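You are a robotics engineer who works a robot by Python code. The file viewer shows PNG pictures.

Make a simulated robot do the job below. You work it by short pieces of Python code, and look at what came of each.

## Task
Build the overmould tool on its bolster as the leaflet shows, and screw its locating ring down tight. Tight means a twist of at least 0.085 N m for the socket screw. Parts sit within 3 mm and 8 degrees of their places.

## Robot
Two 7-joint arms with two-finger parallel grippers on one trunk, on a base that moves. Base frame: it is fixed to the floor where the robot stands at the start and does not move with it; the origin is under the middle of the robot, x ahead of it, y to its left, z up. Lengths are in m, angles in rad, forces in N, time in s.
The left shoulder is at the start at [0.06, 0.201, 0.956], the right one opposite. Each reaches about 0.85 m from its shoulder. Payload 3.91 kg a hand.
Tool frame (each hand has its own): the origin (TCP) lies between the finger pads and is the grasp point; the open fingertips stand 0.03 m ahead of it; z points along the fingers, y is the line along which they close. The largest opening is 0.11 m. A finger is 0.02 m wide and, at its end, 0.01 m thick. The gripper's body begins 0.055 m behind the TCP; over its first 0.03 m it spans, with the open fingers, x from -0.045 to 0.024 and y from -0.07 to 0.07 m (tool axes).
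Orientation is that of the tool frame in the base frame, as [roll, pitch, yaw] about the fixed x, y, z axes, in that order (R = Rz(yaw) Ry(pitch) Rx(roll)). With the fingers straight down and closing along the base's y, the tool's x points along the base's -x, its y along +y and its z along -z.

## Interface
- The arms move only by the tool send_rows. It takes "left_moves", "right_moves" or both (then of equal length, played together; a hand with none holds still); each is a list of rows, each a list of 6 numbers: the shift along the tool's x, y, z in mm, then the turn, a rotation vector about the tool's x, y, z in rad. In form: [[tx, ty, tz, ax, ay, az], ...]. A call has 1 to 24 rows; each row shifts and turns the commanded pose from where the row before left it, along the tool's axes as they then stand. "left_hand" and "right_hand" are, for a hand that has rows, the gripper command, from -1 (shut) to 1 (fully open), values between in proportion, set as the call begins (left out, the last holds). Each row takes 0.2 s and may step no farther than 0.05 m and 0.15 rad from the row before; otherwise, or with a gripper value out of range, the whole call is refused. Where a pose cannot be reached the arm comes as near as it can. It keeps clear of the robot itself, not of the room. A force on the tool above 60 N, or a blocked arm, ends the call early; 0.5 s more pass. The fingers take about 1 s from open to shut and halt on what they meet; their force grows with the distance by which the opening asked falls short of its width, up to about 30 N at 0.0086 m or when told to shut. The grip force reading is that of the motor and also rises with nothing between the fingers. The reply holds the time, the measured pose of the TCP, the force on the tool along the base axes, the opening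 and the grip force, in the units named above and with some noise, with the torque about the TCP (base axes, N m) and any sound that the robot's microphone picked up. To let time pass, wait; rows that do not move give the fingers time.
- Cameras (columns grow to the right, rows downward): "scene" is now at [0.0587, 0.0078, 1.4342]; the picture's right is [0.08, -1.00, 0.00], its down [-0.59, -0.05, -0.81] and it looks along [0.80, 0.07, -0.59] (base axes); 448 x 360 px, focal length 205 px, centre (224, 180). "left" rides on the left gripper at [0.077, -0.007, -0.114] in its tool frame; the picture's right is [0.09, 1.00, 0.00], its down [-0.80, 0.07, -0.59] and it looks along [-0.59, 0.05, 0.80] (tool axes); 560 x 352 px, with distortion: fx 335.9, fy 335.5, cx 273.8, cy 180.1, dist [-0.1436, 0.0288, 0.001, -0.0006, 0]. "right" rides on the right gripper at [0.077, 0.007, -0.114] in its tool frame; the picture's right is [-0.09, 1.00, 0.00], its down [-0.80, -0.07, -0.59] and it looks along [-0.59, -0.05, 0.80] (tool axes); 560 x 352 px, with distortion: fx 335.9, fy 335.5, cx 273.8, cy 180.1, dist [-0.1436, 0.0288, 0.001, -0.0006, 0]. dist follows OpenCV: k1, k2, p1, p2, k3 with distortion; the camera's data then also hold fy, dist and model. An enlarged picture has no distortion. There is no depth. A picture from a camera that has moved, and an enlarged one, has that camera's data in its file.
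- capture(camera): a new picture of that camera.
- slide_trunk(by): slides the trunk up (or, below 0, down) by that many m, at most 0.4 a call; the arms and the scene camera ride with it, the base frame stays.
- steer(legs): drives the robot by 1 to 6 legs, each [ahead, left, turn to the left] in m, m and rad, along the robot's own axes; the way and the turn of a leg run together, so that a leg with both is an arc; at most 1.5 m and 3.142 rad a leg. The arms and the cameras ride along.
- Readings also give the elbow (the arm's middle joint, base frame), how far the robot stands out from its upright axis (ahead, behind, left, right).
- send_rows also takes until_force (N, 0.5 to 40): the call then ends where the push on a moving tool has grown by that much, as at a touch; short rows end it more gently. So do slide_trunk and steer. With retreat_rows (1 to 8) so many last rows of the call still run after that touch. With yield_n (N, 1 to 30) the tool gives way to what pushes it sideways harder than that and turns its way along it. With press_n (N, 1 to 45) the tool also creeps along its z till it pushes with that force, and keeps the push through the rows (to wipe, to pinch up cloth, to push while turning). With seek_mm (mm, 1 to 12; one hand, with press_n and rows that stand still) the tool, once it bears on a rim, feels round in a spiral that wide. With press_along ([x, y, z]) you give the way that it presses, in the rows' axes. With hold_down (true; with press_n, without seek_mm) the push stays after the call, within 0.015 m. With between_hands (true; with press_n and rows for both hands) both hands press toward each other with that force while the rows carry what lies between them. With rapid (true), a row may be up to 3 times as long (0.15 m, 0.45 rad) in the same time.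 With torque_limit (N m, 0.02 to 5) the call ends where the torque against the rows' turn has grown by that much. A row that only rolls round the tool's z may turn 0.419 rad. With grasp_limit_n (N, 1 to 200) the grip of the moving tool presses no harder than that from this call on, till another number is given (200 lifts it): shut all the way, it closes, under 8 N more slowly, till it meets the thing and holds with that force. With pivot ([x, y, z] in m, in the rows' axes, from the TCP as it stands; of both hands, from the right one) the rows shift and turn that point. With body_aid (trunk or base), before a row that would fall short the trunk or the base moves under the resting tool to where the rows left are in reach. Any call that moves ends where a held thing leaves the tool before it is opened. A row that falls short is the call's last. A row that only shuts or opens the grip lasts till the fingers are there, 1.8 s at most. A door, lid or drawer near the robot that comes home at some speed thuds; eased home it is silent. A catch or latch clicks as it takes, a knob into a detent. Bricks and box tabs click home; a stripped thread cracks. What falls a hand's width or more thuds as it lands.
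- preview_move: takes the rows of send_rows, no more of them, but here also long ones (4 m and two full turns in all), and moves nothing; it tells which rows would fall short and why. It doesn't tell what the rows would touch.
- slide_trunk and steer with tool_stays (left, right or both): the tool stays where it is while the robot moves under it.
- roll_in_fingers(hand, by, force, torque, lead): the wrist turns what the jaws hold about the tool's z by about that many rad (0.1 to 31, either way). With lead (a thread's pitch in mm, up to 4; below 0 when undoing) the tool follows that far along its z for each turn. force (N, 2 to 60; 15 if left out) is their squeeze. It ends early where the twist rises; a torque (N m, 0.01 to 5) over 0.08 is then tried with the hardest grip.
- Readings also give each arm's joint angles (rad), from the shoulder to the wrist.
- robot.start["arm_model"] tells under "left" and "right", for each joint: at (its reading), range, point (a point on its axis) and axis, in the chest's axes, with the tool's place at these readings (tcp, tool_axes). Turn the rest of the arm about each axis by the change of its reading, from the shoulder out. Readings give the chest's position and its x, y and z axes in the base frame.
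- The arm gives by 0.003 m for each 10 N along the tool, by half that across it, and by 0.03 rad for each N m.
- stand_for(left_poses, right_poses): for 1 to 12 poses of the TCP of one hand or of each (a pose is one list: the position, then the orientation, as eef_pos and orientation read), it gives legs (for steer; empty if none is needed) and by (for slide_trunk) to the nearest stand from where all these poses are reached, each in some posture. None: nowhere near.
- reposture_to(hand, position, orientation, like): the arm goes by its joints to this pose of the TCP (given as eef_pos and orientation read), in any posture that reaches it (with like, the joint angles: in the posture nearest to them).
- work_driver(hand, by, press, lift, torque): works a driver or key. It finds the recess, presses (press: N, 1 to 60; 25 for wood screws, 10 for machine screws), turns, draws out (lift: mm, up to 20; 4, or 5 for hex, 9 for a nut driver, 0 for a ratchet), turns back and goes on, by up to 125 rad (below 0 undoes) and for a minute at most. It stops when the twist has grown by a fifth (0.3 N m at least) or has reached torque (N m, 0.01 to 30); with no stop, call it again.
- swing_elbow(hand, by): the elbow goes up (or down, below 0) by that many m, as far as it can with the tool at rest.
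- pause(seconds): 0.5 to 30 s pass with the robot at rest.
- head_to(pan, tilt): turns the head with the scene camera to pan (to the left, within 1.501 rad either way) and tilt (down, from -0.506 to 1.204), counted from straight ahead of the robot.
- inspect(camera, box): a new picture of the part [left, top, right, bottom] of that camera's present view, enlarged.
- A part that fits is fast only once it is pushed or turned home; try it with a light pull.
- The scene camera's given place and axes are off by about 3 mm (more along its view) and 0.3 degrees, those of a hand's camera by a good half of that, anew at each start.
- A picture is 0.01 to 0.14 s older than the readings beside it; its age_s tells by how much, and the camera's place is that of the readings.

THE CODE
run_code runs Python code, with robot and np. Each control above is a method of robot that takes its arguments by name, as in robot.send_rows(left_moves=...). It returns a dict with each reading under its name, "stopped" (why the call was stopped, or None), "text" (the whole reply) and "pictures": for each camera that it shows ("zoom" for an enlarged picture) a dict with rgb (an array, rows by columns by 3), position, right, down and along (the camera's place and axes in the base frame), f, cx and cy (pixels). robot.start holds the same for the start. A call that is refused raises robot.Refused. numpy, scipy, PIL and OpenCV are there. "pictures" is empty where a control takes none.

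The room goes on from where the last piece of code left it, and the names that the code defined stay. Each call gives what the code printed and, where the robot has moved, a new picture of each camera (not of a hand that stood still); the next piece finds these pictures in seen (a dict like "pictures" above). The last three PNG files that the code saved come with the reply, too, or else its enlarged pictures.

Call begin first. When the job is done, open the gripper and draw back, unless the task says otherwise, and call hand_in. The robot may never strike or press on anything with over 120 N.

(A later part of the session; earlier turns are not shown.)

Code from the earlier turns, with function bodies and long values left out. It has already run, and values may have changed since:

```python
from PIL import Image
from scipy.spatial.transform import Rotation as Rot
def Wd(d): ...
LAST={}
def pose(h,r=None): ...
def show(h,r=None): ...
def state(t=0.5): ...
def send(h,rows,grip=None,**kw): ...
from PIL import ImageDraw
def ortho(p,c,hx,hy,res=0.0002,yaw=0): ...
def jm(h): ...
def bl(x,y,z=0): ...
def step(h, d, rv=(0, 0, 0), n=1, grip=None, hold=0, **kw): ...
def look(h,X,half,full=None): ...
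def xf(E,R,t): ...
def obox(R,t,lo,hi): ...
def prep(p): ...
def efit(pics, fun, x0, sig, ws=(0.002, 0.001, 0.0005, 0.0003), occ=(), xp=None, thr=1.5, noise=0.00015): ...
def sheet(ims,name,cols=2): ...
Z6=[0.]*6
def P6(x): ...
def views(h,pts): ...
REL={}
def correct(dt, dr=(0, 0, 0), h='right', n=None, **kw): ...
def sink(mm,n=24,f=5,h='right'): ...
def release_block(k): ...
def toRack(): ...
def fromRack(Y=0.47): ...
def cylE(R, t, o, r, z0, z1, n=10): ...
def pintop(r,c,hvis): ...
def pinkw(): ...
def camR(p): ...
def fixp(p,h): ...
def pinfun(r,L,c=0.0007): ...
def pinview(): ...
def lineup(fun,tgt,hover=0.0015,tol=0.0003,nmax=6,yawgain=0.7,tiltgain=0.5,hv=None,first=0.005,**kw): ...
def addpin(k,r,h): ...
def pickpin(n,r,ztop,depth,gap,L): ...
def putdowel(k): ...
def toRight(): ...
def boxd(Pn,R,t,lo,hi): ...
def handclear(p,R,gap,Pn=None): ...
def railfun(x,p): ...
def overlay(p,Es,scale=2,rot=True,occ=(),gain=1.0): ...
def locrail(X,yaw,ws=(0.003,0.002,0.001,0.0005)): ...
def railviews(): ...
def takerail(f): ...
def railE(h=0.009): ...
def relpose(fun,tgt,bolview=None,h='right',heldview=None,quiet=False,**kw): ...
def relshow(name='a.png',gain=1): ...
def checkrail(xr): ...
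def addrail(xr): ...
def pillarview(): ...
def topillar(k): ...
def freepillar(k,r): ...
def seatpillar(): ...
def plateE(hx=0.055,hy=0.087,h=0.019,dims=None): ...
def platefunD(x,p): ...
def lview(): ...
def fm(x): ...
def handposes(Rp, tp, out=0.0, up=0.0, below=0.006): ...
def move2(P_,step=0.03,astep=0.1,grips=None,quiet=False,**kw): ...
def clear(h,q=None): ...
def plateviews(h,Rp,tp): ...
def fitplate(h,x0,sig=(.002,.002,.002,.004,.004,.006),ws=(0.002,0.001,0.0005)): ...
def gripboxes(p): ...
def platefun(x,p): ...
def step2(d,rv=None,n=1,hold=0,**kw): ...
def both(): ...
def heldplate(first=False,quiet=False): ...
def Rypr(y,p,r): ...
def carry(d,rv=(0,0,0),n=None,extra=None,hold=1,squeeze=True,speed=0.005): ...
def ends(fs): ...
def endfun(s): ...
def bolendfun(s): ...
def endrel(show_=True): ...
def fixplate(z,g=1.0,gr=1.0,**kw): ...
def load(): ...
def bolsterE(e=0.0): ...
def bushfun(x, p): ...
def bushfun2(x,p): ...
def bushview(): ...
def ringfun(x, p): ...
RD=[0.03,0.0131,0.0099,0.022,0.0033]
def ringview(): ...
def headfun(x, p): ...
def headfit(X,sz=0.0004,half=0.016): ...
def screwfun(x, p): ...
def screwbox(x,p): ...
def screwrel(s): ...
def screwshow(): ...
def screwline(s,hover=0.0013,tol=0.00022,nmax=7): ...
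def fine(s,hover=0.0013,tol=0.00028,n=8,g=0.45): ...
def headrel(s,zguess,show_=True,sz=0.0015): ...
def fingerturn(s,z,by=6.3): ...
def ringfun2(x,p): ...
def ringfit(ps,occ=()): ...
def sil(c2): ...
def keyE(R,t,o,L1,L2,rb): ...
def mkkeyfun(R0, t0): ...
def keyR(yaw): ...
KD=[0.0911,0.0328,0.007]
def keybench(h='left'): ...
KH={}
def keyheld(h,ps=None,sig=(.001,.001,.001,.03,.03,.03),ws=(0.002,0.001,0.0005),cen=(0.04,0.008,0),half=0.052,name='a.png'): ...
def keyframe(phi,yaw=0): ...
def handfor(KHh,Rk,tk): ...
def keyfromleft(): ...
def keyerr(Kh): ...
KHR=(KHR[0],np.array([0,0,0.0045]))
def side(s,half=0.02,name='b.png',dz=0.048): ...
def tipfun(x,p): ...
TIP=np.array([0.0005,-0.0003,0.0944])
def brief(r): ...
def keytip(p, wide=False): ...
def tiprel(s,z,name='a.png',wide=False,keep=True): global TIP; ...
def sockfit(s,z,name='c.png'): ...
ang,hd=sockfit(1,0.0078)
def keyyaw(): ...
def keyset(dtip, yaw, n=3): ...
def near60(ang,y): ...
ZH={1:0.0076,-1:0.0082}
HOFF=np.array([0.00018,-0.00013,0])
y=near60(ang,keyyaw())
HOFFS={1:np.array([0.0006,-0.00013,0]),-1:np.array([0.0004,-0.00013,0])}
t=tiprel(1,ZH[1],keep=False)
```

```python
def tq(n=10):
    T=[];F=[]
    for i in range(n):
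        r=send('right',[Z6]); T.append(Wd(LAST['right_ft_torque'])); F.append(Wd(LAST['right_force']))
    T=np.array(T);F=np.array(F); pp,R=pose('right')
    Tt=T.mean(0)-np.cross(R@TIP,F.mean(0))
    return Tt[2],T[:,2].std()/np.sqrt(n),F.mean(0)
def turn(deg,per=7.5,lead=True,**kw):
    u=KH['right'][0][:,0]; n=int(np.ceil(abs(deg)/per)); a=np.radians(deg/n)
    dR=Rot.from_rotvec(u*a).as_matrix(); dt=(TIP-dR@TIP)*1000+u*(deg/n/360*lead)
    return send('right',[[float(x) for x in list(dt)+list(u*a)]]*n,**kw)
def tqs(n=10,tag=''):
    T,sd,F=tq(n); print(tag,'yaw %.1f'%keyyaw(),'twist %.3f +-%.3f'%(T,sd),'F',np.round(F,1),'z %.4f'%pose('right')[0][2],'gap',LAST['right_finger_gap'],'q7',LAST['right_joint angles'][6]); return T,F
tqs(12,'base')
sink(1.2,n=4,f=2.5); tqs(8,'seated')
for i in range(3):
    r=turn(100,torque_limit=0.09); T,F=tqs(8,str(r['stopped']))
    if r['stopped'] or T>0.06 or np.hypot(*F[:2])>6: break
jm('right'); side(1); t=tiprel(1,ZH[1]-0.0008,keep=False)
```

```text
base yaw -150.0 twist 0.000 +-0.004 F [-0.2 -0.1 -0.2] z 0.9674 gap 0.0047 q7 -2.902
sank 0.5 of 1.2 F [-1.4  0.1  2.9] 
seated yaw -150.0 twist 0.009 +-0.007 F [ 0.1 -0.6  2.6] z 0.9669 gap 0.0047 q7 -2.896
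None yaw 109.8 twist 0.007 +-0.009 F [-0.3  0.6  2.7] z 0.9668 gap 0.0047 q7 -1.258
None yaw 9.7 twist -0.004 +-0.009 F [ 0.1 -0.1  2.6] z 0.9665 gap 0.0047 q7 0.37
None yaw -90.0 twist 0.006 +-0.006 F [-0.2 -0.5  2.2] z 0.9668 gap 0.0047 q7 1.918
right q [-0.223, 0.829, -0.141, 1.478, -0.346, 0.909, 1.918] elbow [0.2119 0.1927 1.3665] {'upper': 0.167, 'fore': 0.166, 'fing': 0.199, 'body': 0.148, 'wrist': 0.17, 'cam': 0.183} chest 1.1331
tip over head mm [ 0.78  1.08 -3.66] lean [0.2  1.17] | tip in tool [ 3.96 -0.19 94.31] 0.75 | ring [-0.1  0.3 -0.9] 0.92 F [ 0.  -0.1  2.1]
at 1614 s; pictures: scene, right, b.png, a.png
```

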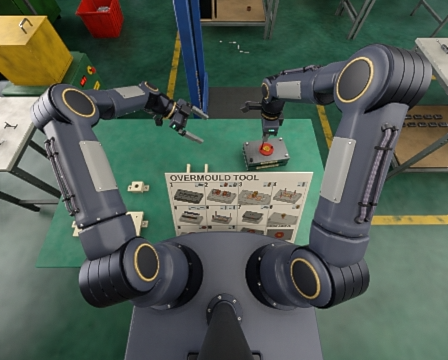

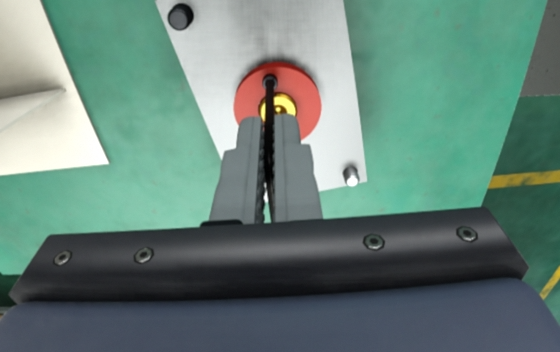

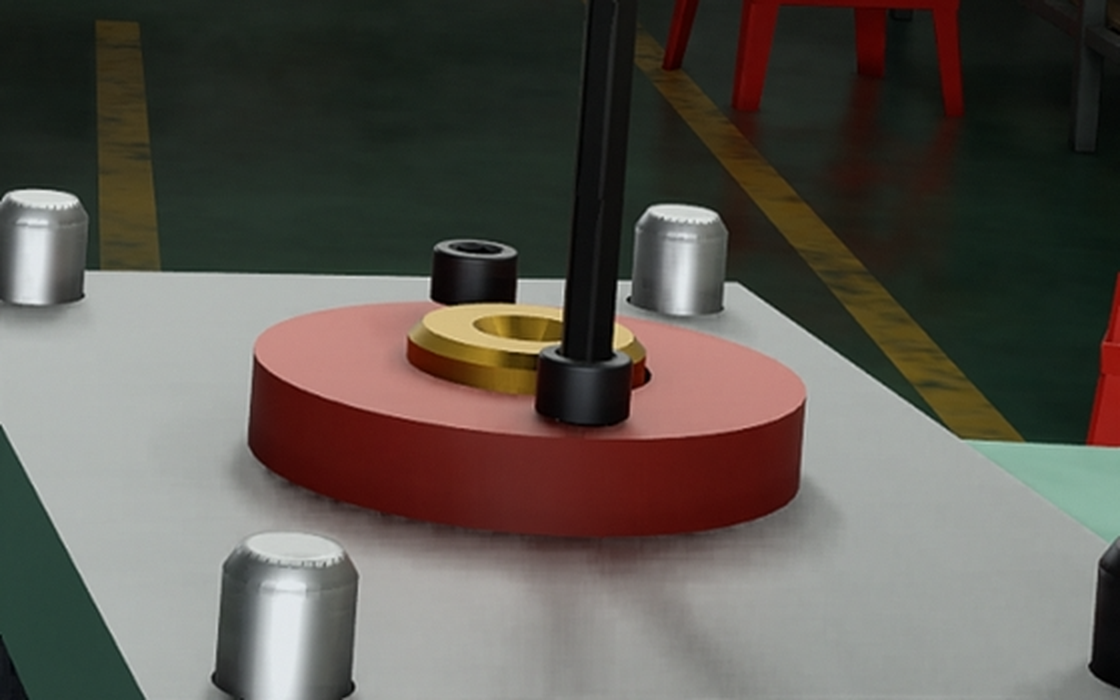

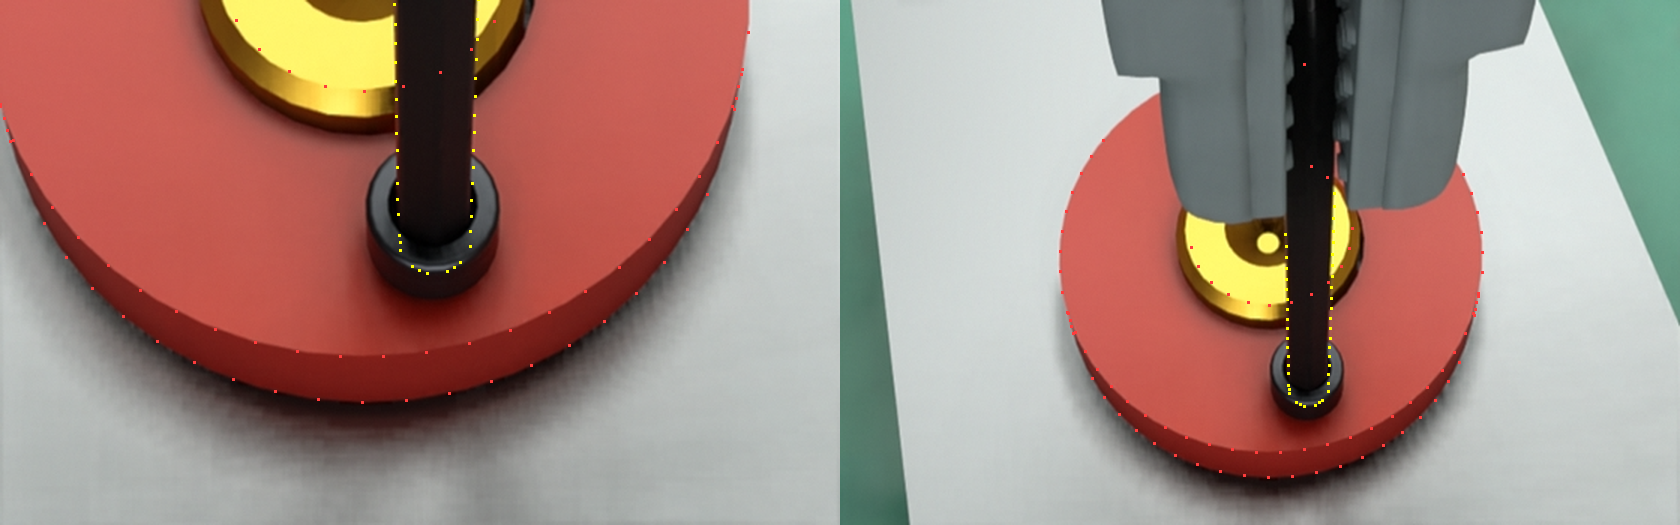

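```python
def keyin(s,ang=None):
    t=tiprel(s,ZH[s],None)
    y=keyyaw() if ang is None else near60(ang,keyyaw())
    keyset(REL['Rb']@(HOFFS[s]-t+[0,0,0.004]),y,n=4)
    for i in range(4):
        t=tiprel(s,ZH[s],None); e=(HOFFS[s]-t)[:2]
        if np.hypot(*e)<0.00045 and t[2]<0.003: break
        correct(np.r_[e*0.75,np.clip(0.002-t[2],-0.003,0.0005)])
    else: t=tiprel(s,ZH[s],None)
    print('yaw',keyyaw()); side(s,name='c.png')
    sink(t[2]*1000+4.2,n=16,f=2.5)
    t=tiprel(s,ZH[s],'a.png',keep=False); side(s); return t
step('right',[0,0,0.008],n=5); step('right',[0,0,0.016],n=2)
turn(-150,lead=False); turn(-150,lead=False); state(); jm('right')
ZH[1]=0.0068
t=tiprel(1,ZH[1],wide=True); ang,hd=sockfit(1,ZH[1]); print(keyyaw())
```

```text
right q [0.351, 0.967, 0.841, 1.447, -1.061, 1.33, -2.911] elbow [0.2295 0.0632 1.2779] {'upper': 0.13, 'fore': 0.149, 'fing': 0.198, 'body': 0.145, 'wrist': 0.161, 'cam': 0.203} chest 1.1332
tip over head mm [ 0.08 -0.11 20.24] lean [ 0.28 -0.1 ] | tip in tool [ 2.58 -0.17 94.36] 1.0 | ring [-0.2  0.8 -0.6] 0.82 F [-0.5  0.9 -1. ]
head [ 0.08 -0.19  5.65] 0.92 corner angle 34.4 strength 0.65
-149.9691073527635
at 1626 s; pictures: scene, right, a.png, c.png
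```

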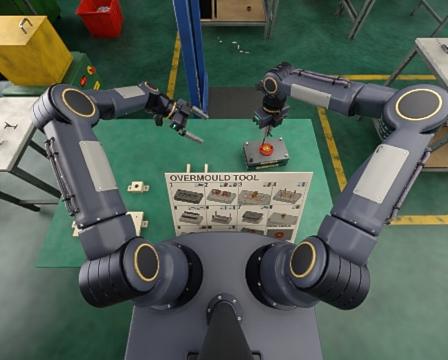

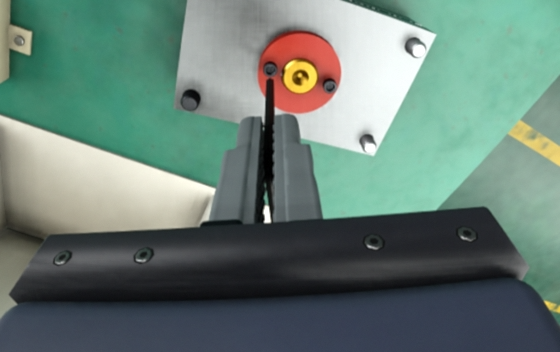

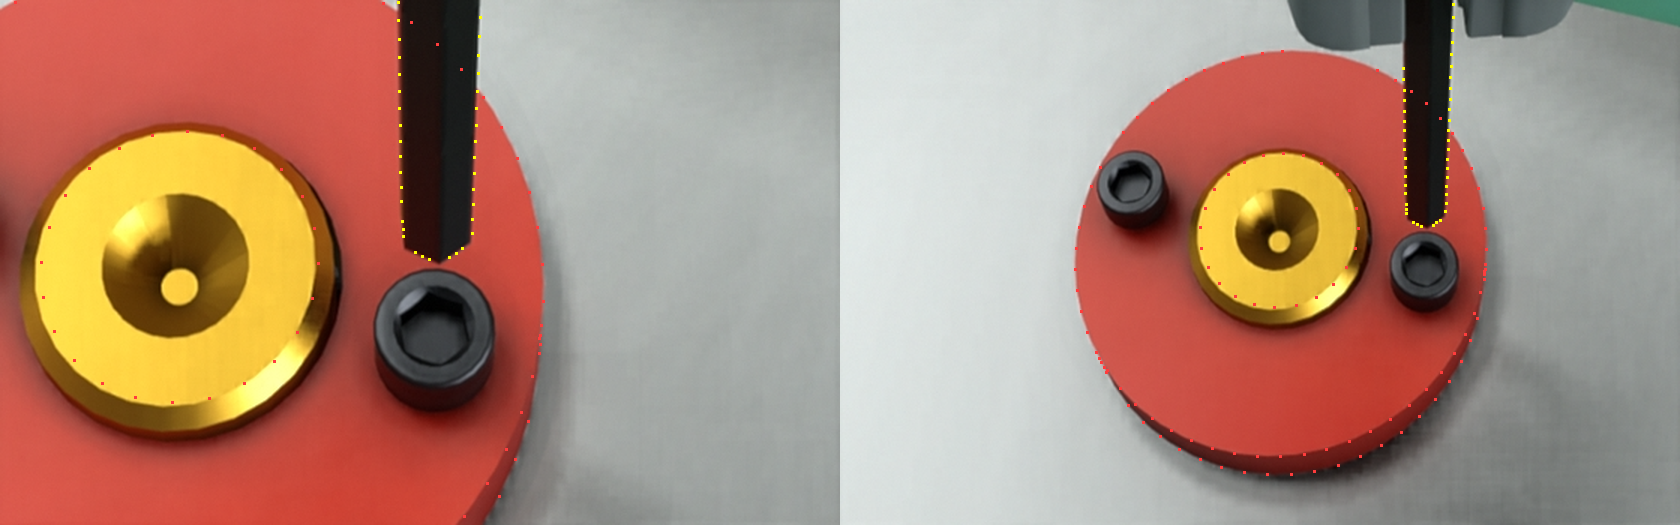

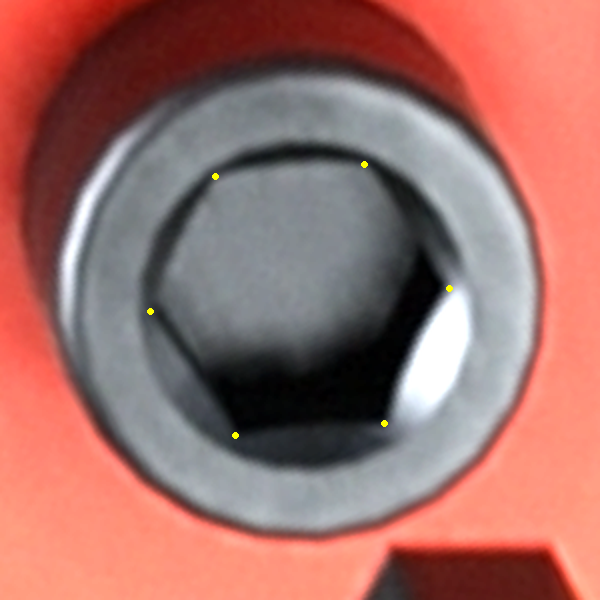

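```python
HOFFS[1]=np.array([0.0005,-0.00015,0])
t=keyin(1,ang-1)
assert t[2]<-0.0022
def rundown(maxdeg,per=2.0):
    done=0
    while done<maxdeg:
        y0=keyyaw(); r=turn(min(48,maxdeg-done+0.01),per=per+1e-6,torque_limit=0.05); T,F=tqs(6,str(r['stopped']))
        done+=(y0-keyyaw()+90)%360-90
        if T>0.035 or np.hypot(*F[:2])>6 or LAST['right_joint angles'][6]>2.6: break
        if r['stopped'] and not 'torque' in str(r['stopped']) and not 'twist' in str(r['stopped']): break
        if abs(done-maxdeg)<2: break
    print('turned',done); return T
T=rundown(330); side(1)
```

```text
tip over head mm [ 0.08 -0.12 20.26] lean [ 0.28 -0.09] | tip in tool [ 2.58 -0.17 94.36] 1.0 | ring [-0.3  0.8 -0.6] 0.82 F [ 0.3 -1.  -0.5]
tip over head mm [0.1  0.48 4.39] lean [ 0.05 -0.1 ] | tip in tool [ 2.51 -0.21 94.36] 1.0 | ring [-0.4 -0.  -0.1] 0.84 F [ 0.   0.5 -0.8]
tip over head mm [1.71 0.15 1.16] lean [1.   0.46] | tip in tool [ 4.05 -0.11 94.3 ] 0.87 | ring [ 0.1  0.2 -0.8] 0.82 F [ 0.9 -0.1  0.7]
tip over head mm [1.67 0.14 1.16] lean [0.97 0.46] | tip in tool [ 4.01 -0.13 94.31] 0.86 | ring [ 0.   0.2 -0.8] 0.84 F [ 0.1 -0.8 -0.4]
tip over head mm [1.91 0.69 2.31] lean [1.78 0.73] | tip in tool [ 5.24  0.05 94.24] 0.94 | ring [-0.9 -0.1 -0.5] 0.84 F [0.3 0.  0.1]
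tip over head mm [2.17 0.52 2.63] lean [2.64 1.39] | tip in tool [ 6.68  0.01 94.13] 0.56 | ring [-0.7  0.5  0.2] 0.84 F [ 0.6  0.1 -0.1]
yaw -146.6843250680191
sank 2.2 of 6.8 F [ 0.4 -0.4 -0.3] stopped
tip over head mm [1.39 0.15 0.31] lean [2.51 1.3 ] | tip in tool [ 6.38  0.02 94.16] 0.53 | ring [ 0.1  0.4 -0.5] 0.83 F [-0.4  0.3 -0.4]
Traceback (most recent call last):
  File "code164", line 3, in <module>
    assert t[2]<-0.0022
           ^^^^^^^^^^^^
AssertionError
at 1636 s; pictures: scene, right, c.png, a.png, b.png
```

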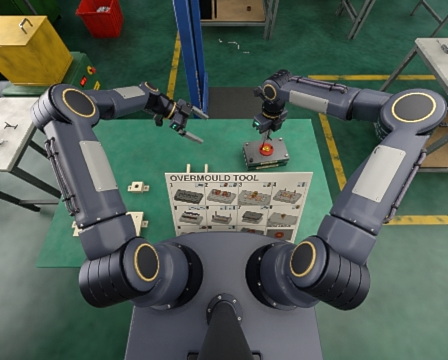

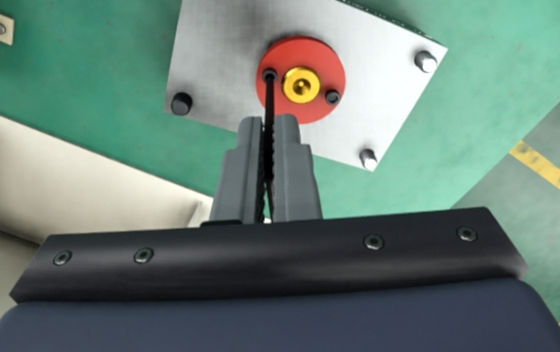

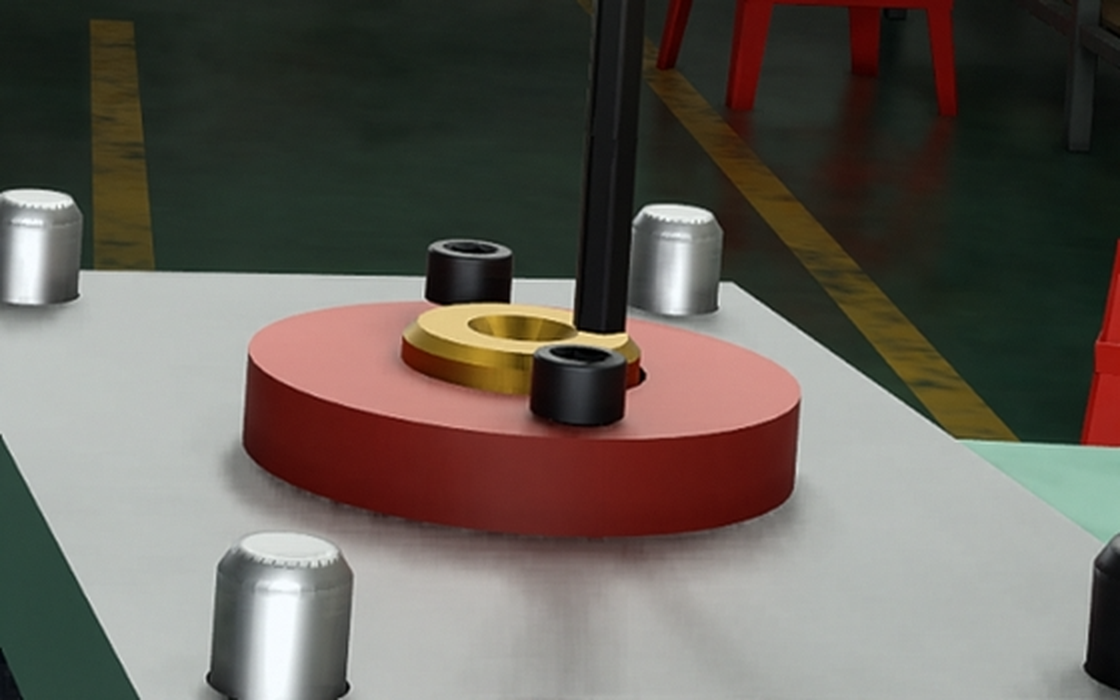

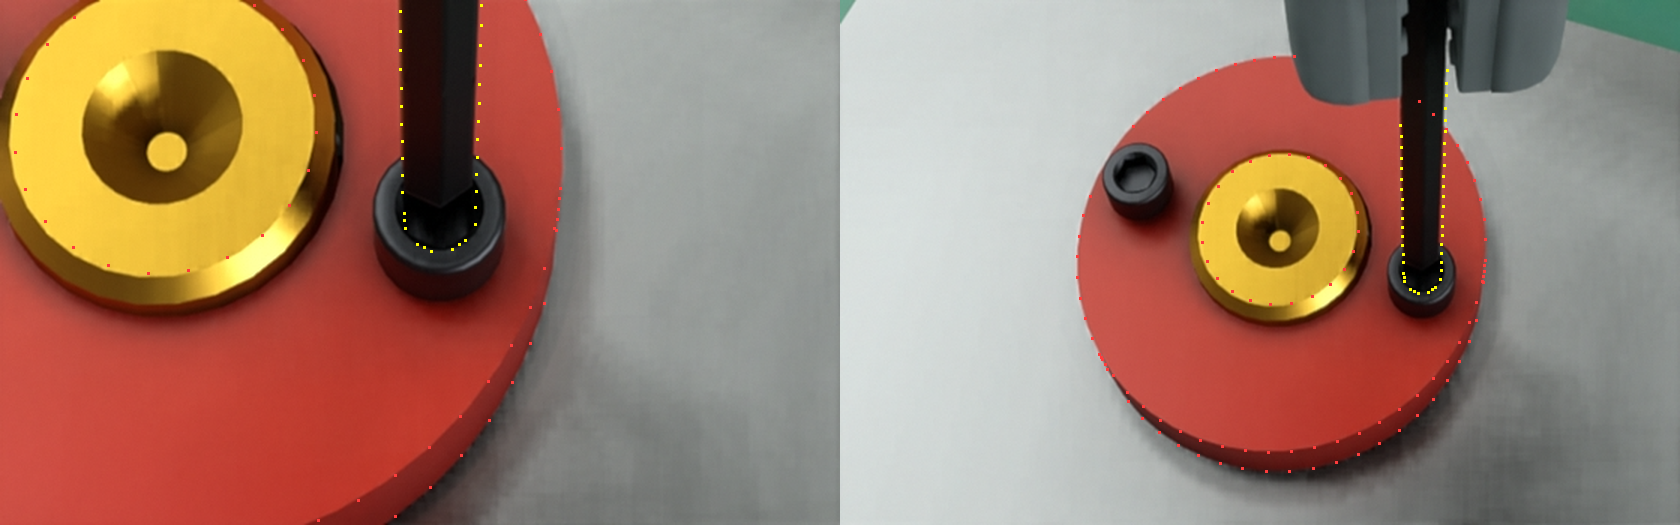

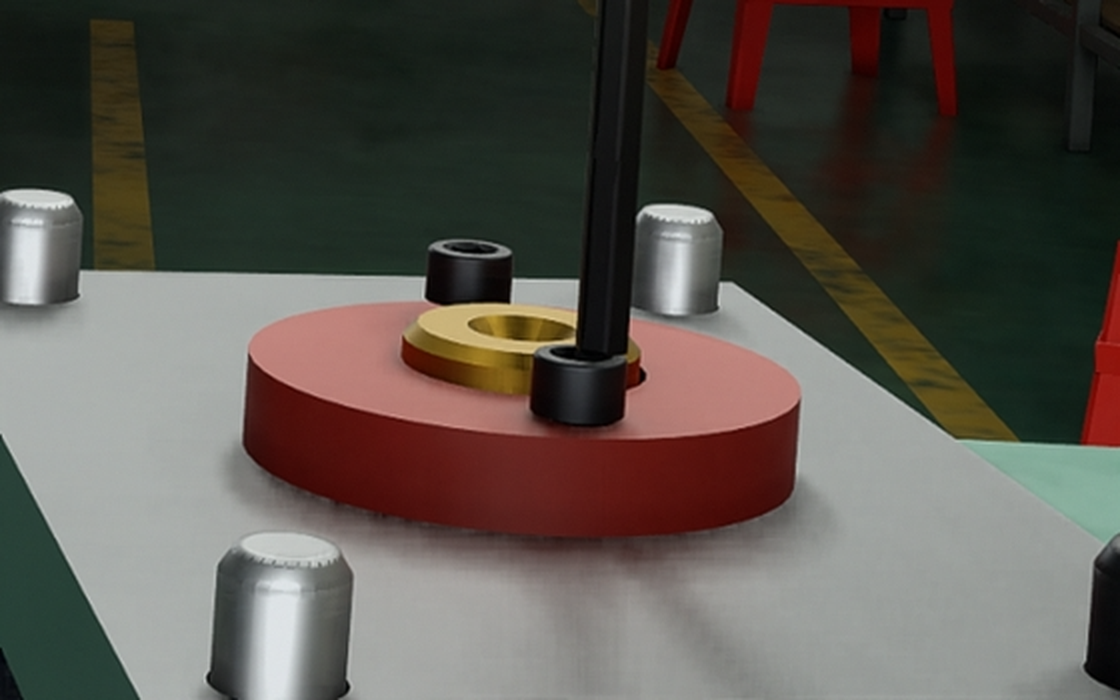

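```python
step('right',[0,0,0.02],n=5)
KH['right']=(Rot.from_rotvec([0,np.radians(1.45),0]).as_matrix()@KHR[0],np.array([0.0001,-0.0001,0.0033])); TIP=np.array([0.0025,-0.0002,0.0944])
_tiprel=tiprel
def lowrel(s,name=None):
    # key as last fitted; only the ring is measured
    state(); pp,R=pose('right')
    ps=views('right',[(pp+R@(TIP+[0,0,0.002]),0.018),(bl(0,0,0.038),0.036)]); p=ps[0]
    Rw,tw=p['tR']@KH['right'][0],p['tp']+p['tR']@KH['right'][1]; tip=p['tp']+p['tR']@TIP
    fr=ringfit(ps,[obox(Rw,tw,[0,-.0035,-.0035],[KD[0]+0.0005,.0035,.0035])]); Rb,tb=P6(fr['x'])
    t=Rb.T@(tip-tb)-[0.0,s*0.022,RD[2]+ZH[s]]
    REL.update(ps=ps,fb=fr,Rb=Rb,th=tip,tb=tb,Rw=Rw)
    print('tip over head mm',np.round(t*1000,2),'lean',np.round(np.degrees(Rw[:2,0]),2),'| ring',round(fr['inl'],2),'F',np.round(Wd(LAST['right_force']),1))
    if name: sheet([overlay(q,[ringfun2(fr['x'],q),(xf(keyE(Rw,tw,q['position'],*KD),Rw,tw),[])],1.5) for q in ps],name,2)
    return t
def keyin(s,ang=None):
    t=lowrel(s)
    y=keyyaw() if ang is None else near60(ang,keyyaw())
    keyset(REL['Rb']@(HOFFS[s]-t+[0,0,0.004]),y,n=4)
    for i in range(5):
        t=lowrel(s); e=(HOFFS[s]-t)[:2]
        if np.hypot(*e)<0.00045 and t[2]<0.003: break
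        correct(np.r_[e*0.75,np.clip(0.002-t[2],-0.003,0.0005)])
    else: t=lowrel(s)
    print('yaw',keyyaw()); side(s,name='c.png')
    sink(t[2]*1000+4.2,n=16,f=2.5)
    t=lowrel(s,'a.png'); side(s); return t
t=tiprel(1,ZH[1],wide=True,name='d.png'); ang,hd=sockfit(1,ZH[1],None)
assert abs(TIP[0]-0.0025)<0.001
t=keyin(1,ang-1)
```

```text
tip over head mm [-1.96 -1.36 19.84] lean [-0.07 -0.2 ] | tip in tool [ 2.58 -0.17 94.37] 1.0 | ring [-0.2  0.8 -1.3] 0.82 F [-0.4  0.8 -0.2]
head [ 0.09 -0.18  5.51] 0.96 corner angle 33.9 strength 0.69
tip over head mm [-1.98 -1.39 19.82] lean [-0.1  -0.15] | ring 0.83 F [-0.2 -0.1  0.2]
tip over head mm [0.71 0.29 4.04] lean [-0.19  0.26] | ring 0.85 F [ 0.5  0.3 -0.6]
tip over head mm [0.76 0.32 2.15] lean [-0.14  0.27] | ring 0.82 F [-0.9 -0.5 -1.6]
tip over head mm [-0.21 -0.54  1.63] lean [-0.2   0.27] | ring 0.83 F [-0.6 -0.1 -0.8]
tip over head mm [ 0.83 -0.66  1.77] lean [-0.17  0.3 ] | ring 0.83 F [ 0.4  0.1 -0.9]
tip over head mm [0.13 0.55 1.99] lean [-0.17  0.26] | ring 0.83 F [0.6 0.6 0. ]
tip over head mm [ 0.02 -0.44  2.09] lean [-0.19  0.29] | ring 0.83 F [ 0.8 -1.  -1.2]
yaw -146.71982686501494
sank 5.1 of 6.3 F [ 0.3 -0.9 -0.6] 
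tip over head mm [ 0.49 -0.22 -3.64] lean [-0.2   0.25] | ring 0.83 F [-0.4 -0.1  0.7]
at 1650 s; pictures: scene, right, c.png, a.png, b.png
```

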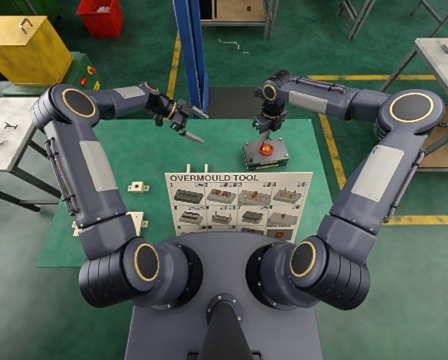

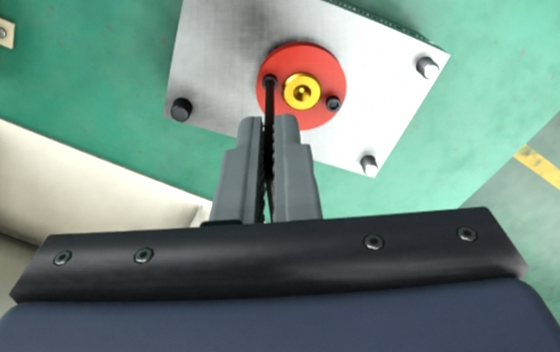

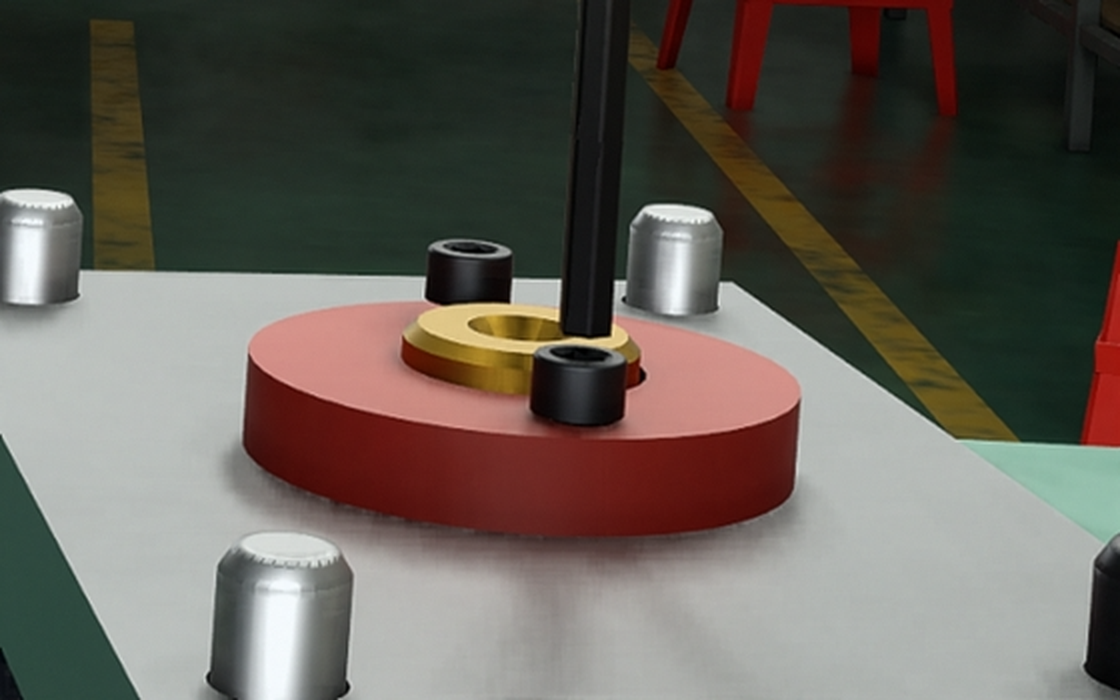

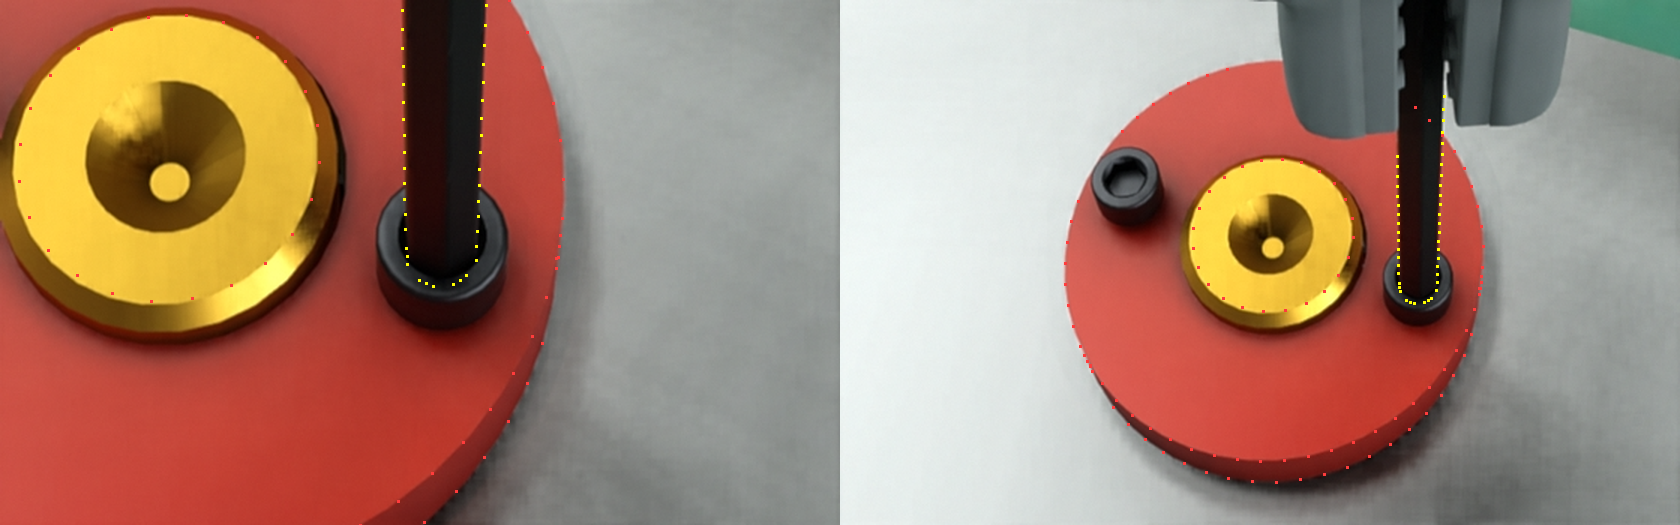

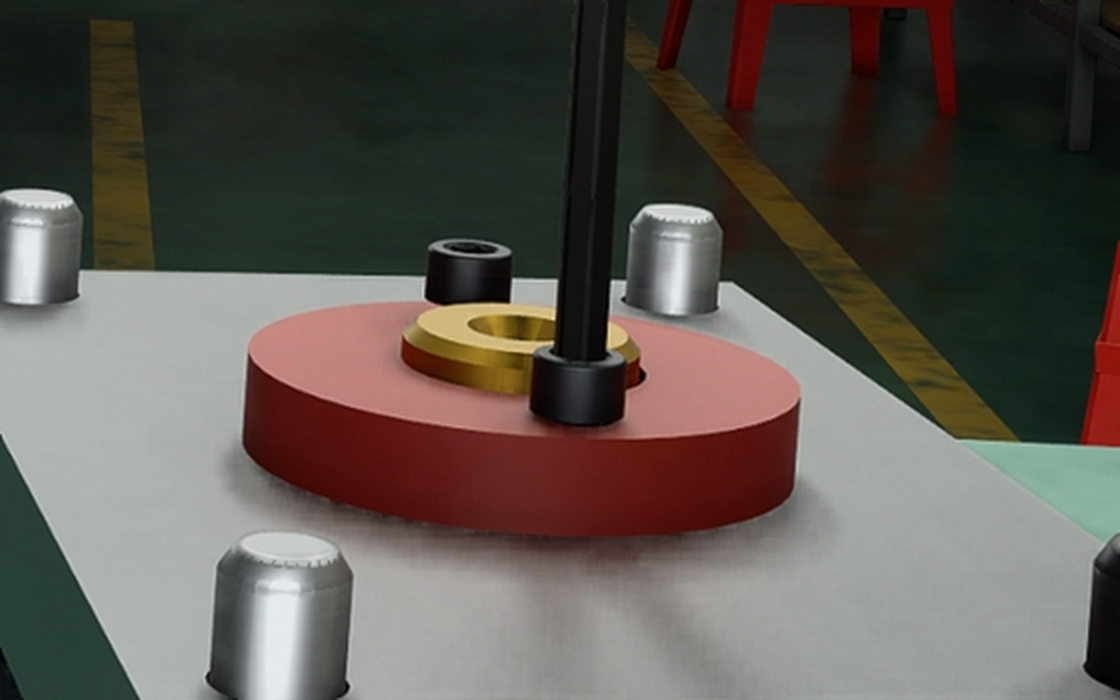

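```python
def rundown(maxdeg,per=2.0):
    done=0
    for k in range(14):
        y0=keyyaw(); r=turn(min(47.9,maxdeg-done),per=per,torque_limit=0.05); T,F=tqs(6,str(r['stopped']))
        done+=(y0-keyyaw()+90)%360-90
        if T>0.03 or np.hypot(*F[:2])>6 or LAST['right_joint angles'][6]>2.6 or done>maxdeg-3: break
    print('turned',done); return T
T=rundown(330); side(1)
```

```text
None yaw 165.1 twist 0.003 +-0.007 F [-1.   0.4 -0.4] z 0.9670 gap 0.0047 q7 -2.175
None yaw 117.3 twist 0.010 +-0.007 F [ 0.1 -0.2 -0.7] z 0.9669 gap 0.0047 q7 -1.386
None yaw 68.8 twist 0.026 +-0.008 F [-0.4  0.  -0.6] z 0.9667 gap 0.0047 q7 -0.604
None yaw 21.1 twist 0.013 +-0.005 F [-0.6  1.8 -0.6] z 0.9667 gap 0.0047 q7 0.173
None yaw -27.1 twist 0.002 +-0.008 F [-0.   1.4 -0.5] z 0.9668 gap 0.0047 q7 0.937
None yaw -75.0 twist 0.013 +-0.007 F [ 0.6 -0.5 -0.6] z 0.9669 gap 0.0047 q7 1.682
stopped in row 5 (right hand): the torque grew by the amount asked; the commanded pose is now the measured one yaw -83.5 twist 0.021 +-0.008 F [ 0.4 -0.6 -0.8] z 0.9666 gap 0.0047 q7 1.799
stopped in row 3 (right hand): the torque grew by the amount asked; the commanded pose is now the measured one yaw -86.9 twist 0.031 +-0.004 F [-0.5 -0.5 -0.7] z 0.9666 gap 0.0047 q7 1.85
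turned 300.1354086811944
at 1699 s; pictures: scene, right, b.png
```

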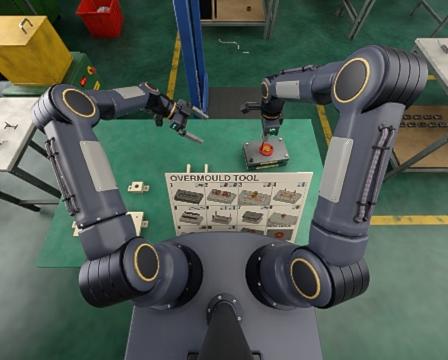

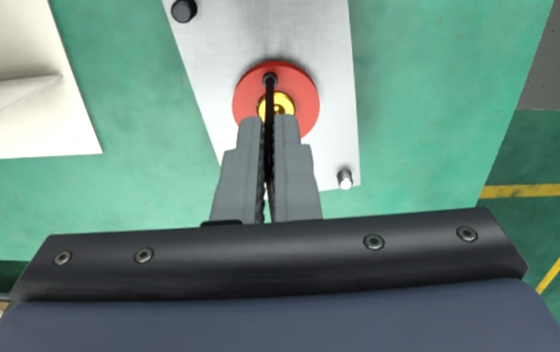

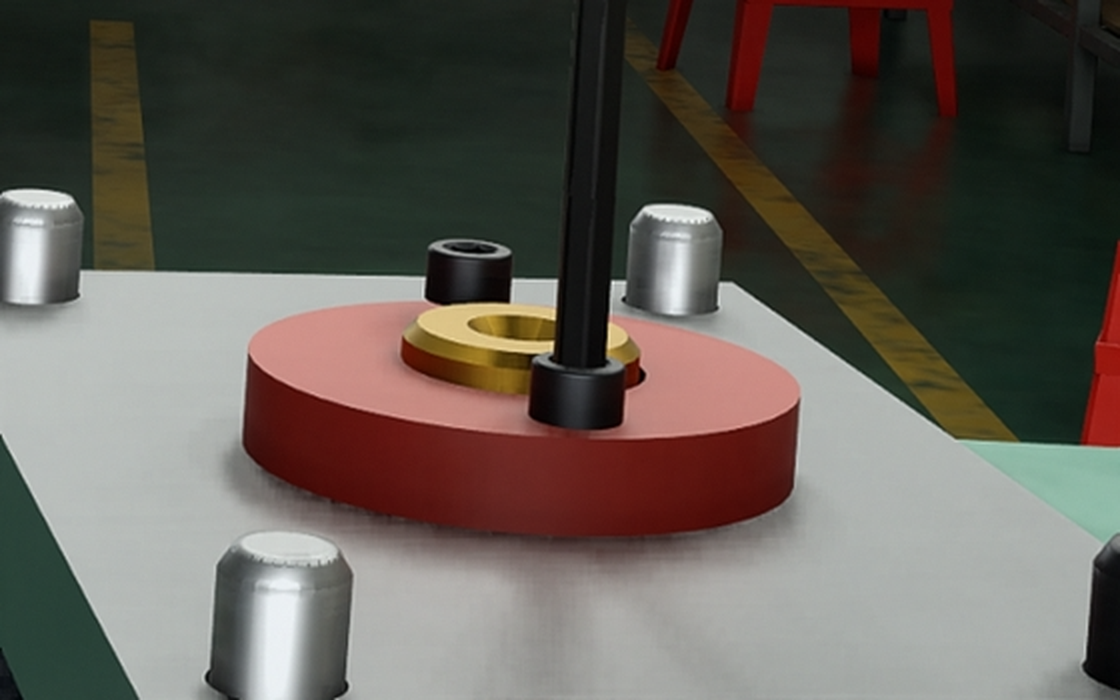

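```python
sink(0.9,n=4,f=2.5); T,F=tqs(10,'start')
def ramp(target,stepdeg=1.5,nmax=20,n=10):
    log=[]
    for i in range(nmax):
        r=turn(stepdeg,per=0.8,lead=False); T,F=tqs(n,''); log.append((keyyaw(),T))
        snd=[l for l in r['text'].split('\n') if 'sound' in l.lower() or 'heard' in l.lower()]
        if snd: print(snd); break
        if T>=target or r['stopped'] or np.hypot(*F[:2])>6: break
    return log
log=ramp(0.12,nmax=12)
```

```text
sank 0.1 of 0.9 F [ 0.4 -1.1  1.6] 
start yaw -86.9 twist 0.009 +-0.008 F [-0.1 -0.8  1.3] z 0.9661 gap 0.0047 q7 1.85
 yaw -88.0 twist 0.015 +-0.004 F [0.  0.2 1.5] z 0.9662 gap 0.0047 q7 1.861
 yaw -89.8 twist 0.031 +-0.005 F [-0.  -0.6 -0.9] z 0.9662 gap 0.0047 q7 1.887
 yaw -91.3 twist 0.025 +-0.009 F [-0.3 -0.5 -0.5] z 0.9666 gap 0.0047 q7 1.913
 yaw -92.5 twist 0.023 +-0.008 F [-0.6 -0.6 -1. ] z 0.9666 gap 0.0047 q7 1.932
 yaw -94.3 twist 0.031 +-0.008 F [-0.2  1.1 -1.1] z 0.9662 gap 0.0047 q7 1.95
 yaw -95.8 twist 0.022 +-0.009 F [-0.2 -0.2 -0.8] z 0.9674 gap 0.0047 q7 1.977
 yaw -96.9 twist 0.029 +-0.010 F [-0.2 -0.6 -0.8] z 0.9674 gap 0.0047 q7 1.997
 yaw -98.7 twist 0.032 +-0.007 F [-0.4  0.5  2.2] z 0.9668 gap 0.0047 q7 2.012
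 yaw -100.1 twist 0.013 +-0.005 F [-0.2 -0.6  2.2] z 0.9667 gap 0.0047 q7 2.042
 yaw -101.4 twist 0.037 +-0.008 F [-0.3 -0.5 -1. ] z 0.9668 gap 0.0047 q7 2.061
 yaw -103.5 twist 0.058 +-0.010 F [-1.3  1.4 -1. ] z 0.9653 gap 0.0047 q7 2.08
 yaw -104.6 twist 0.055 +-0.008 F [-1.9 -0.6  1.9] z 0.9663 gap 0.0047 q7 2.101
at 1749 s; pictures: scene, right
```

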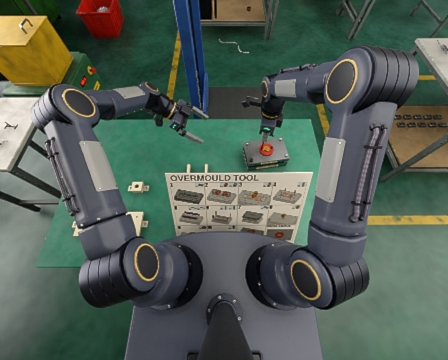

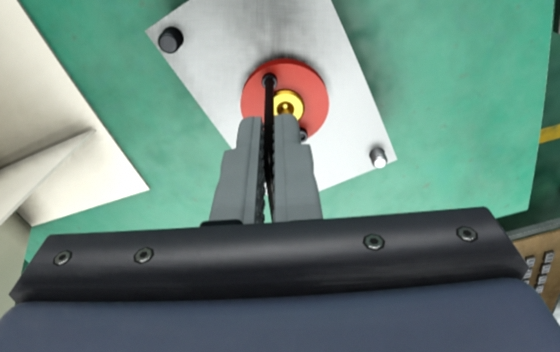

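```python
log+=ramp(0.125,stepdeg=2.0,nmax=14,n=8); side(1); jm('right')
```

```text
yaw -106.8 twist 0.066 +-0.007 F [-0.6  1.4 -1.3] z 0.9655 gap 0.0047 q7 2.128
 yaw -108.7 twist 0.046 +-0.012 F [-0.3  1.2 -1.2] z 0.9670 gap 0.0047 q7 2.157
 yaw -110.7 twist 0.055 +-0.008 F [-0.5 -0.7 -0.8] z 0.9670 gap 0.0047 q7 2.187
 yaw -112.6 twist 0.069 +-0.014 F [-1.3 -0.5 -0.8] z 0.9670 gap 0.0047 q7 2.224
 yaw -114.6 twist 0.072 +-0.011 F [-0.8 -0.6 -1. ] z 0.9670 gap 0.0047 q7 2.25
 yaw -116.8 twist 0.061 +-0.011 F [-1.1 -0.5  2. ] z 0.9669 gap 0.0047 q7 2.278
 yaw -118.8 twist 0.049 +-0.009 F [-1.2 -0.3 -0.9] z 0.9659 gap 0.0047 q7 2.309
 yaw -120.7 twist 0.061 +-0.006 F [-1.2  0.5  2.2] z 0.9672 gap 0.0047 q7 2.328
 yaw -122.7 twist 0.062 +-0.016 F [-0.4  1.4 -1.3] z 0.9672 gap 0.0047 q7 2.361
 yaw -124.8 twist 0.056 +-0.008 F [-0.5  1.2  2.1] z 0.9672 gap 0.0047 q7 2.386
 yaw -126.7 twist 0.061 +-0.008 F [-1.3  0.6  2.2] z 0.9672 gap 0.0047 q7 2.416
 yaw -128.8 twist 0.088 +-0.013 F [-2.   1.1 -0.6] z 0.9672 gap 0.0047 q7 2.443
 yaw -130.9 twist 0.079 +-0.015 F [-1.  -0.2 -0.7] z 0.9672 gap 0.0047 q7 2.478
 yaw -132.7 twist 0.101 +-0.008 F [-1.5  1.7  2.1] z 0.9672 gap 0.0047 q7 2.501
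right q [-0.339, 0.871, -0.346, 1.445, -0.126, 0.927, 2.501] elbow [0.2169 0.227  1.371 ] {'upper': 0.168, 'fore': 0.169, 'fing': 0.2, 'body': 0.14, 'wrist': 0.155, 'cam': 0.196} chest 1.1339
at 1796 s; pictures: scene, right, b.png
```

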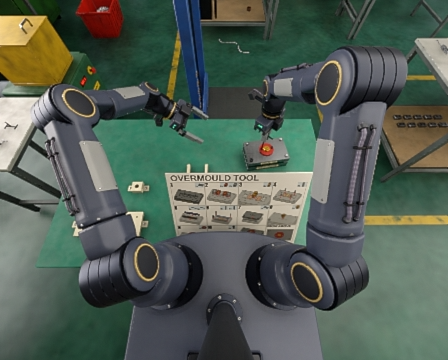

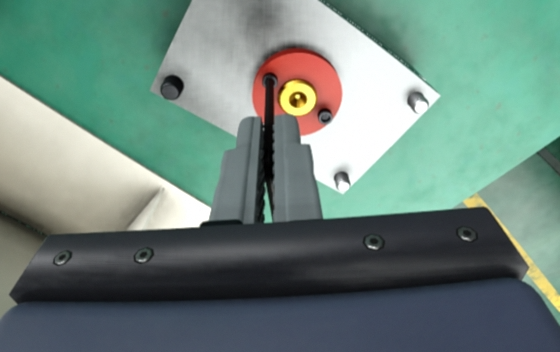

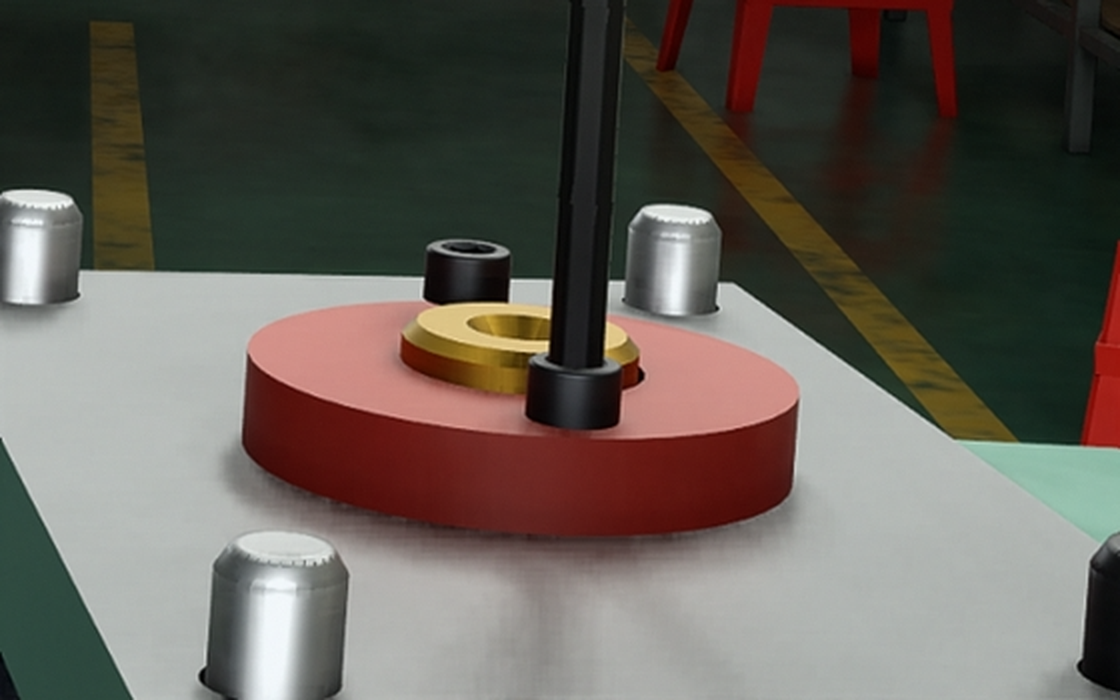

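```python
T,F=tqs(24,'left, first pass')
turn(-4,per=1,lead=False); tqs(8,'eased')
step('right',[0,0,0.006],n=6,until_force=6); state(); show('right')
step('right',[0,0,0.02],n=3)
turn(-172,lead=False); turn(-172,lead=False); state(); jm('right')
ZH[1]=0.006
t=tiprel(1,ZH[1],wide=True); angL,hd=sockfit(1,ZH[1]); print(keyyaw())
```

```text
left, first pass yaw -132.7 twist 0.063 +-0.005 F [-1.2  1.1  1.9] z 0.9672 gap 0.0047 q7 2.503
eased yaw -128.8 twist 0.012 +-0.009 F [-0.1 -0.4 -0.2] z 0.9676 gap 0.0047 q7 2.447
right t 1809.3 p [0.4527 0.2654 0.9732] ypr [-128.83    1.95   -0.38] F [ 0.6  0.2 -0.6] T [-0.02  0.03 -0.02] gap 0.0047 gf 30.0 stop: None
right q [0.365, 0.991, 0.881, 1.428, -1.086, 1.368, -3.002] elbow [0.2345 0.0626 1.2735] {'upper': 0.126, 'fore': 0.145, 'fing': 0.198, 'body': 0.143, 'wrist': 0.162, 'cam': 0.202} chest 1.1325
tip over head mm [ 1.84 -1.03 22.69] lean [0.05 0.07] | tip in tool [ 3.35 -0.13 94.34] 1.0 | ring [ 0.  -0.2 -1.3] 0.86 F [-0.2  0.2 -0.7]
head [ 0.18 -0.26  4.24] 0.92 corner angle 54.2 strength 0.66
-144.70500372962871
at 1822 s; pictures: scene, right, a.png, c.png
```

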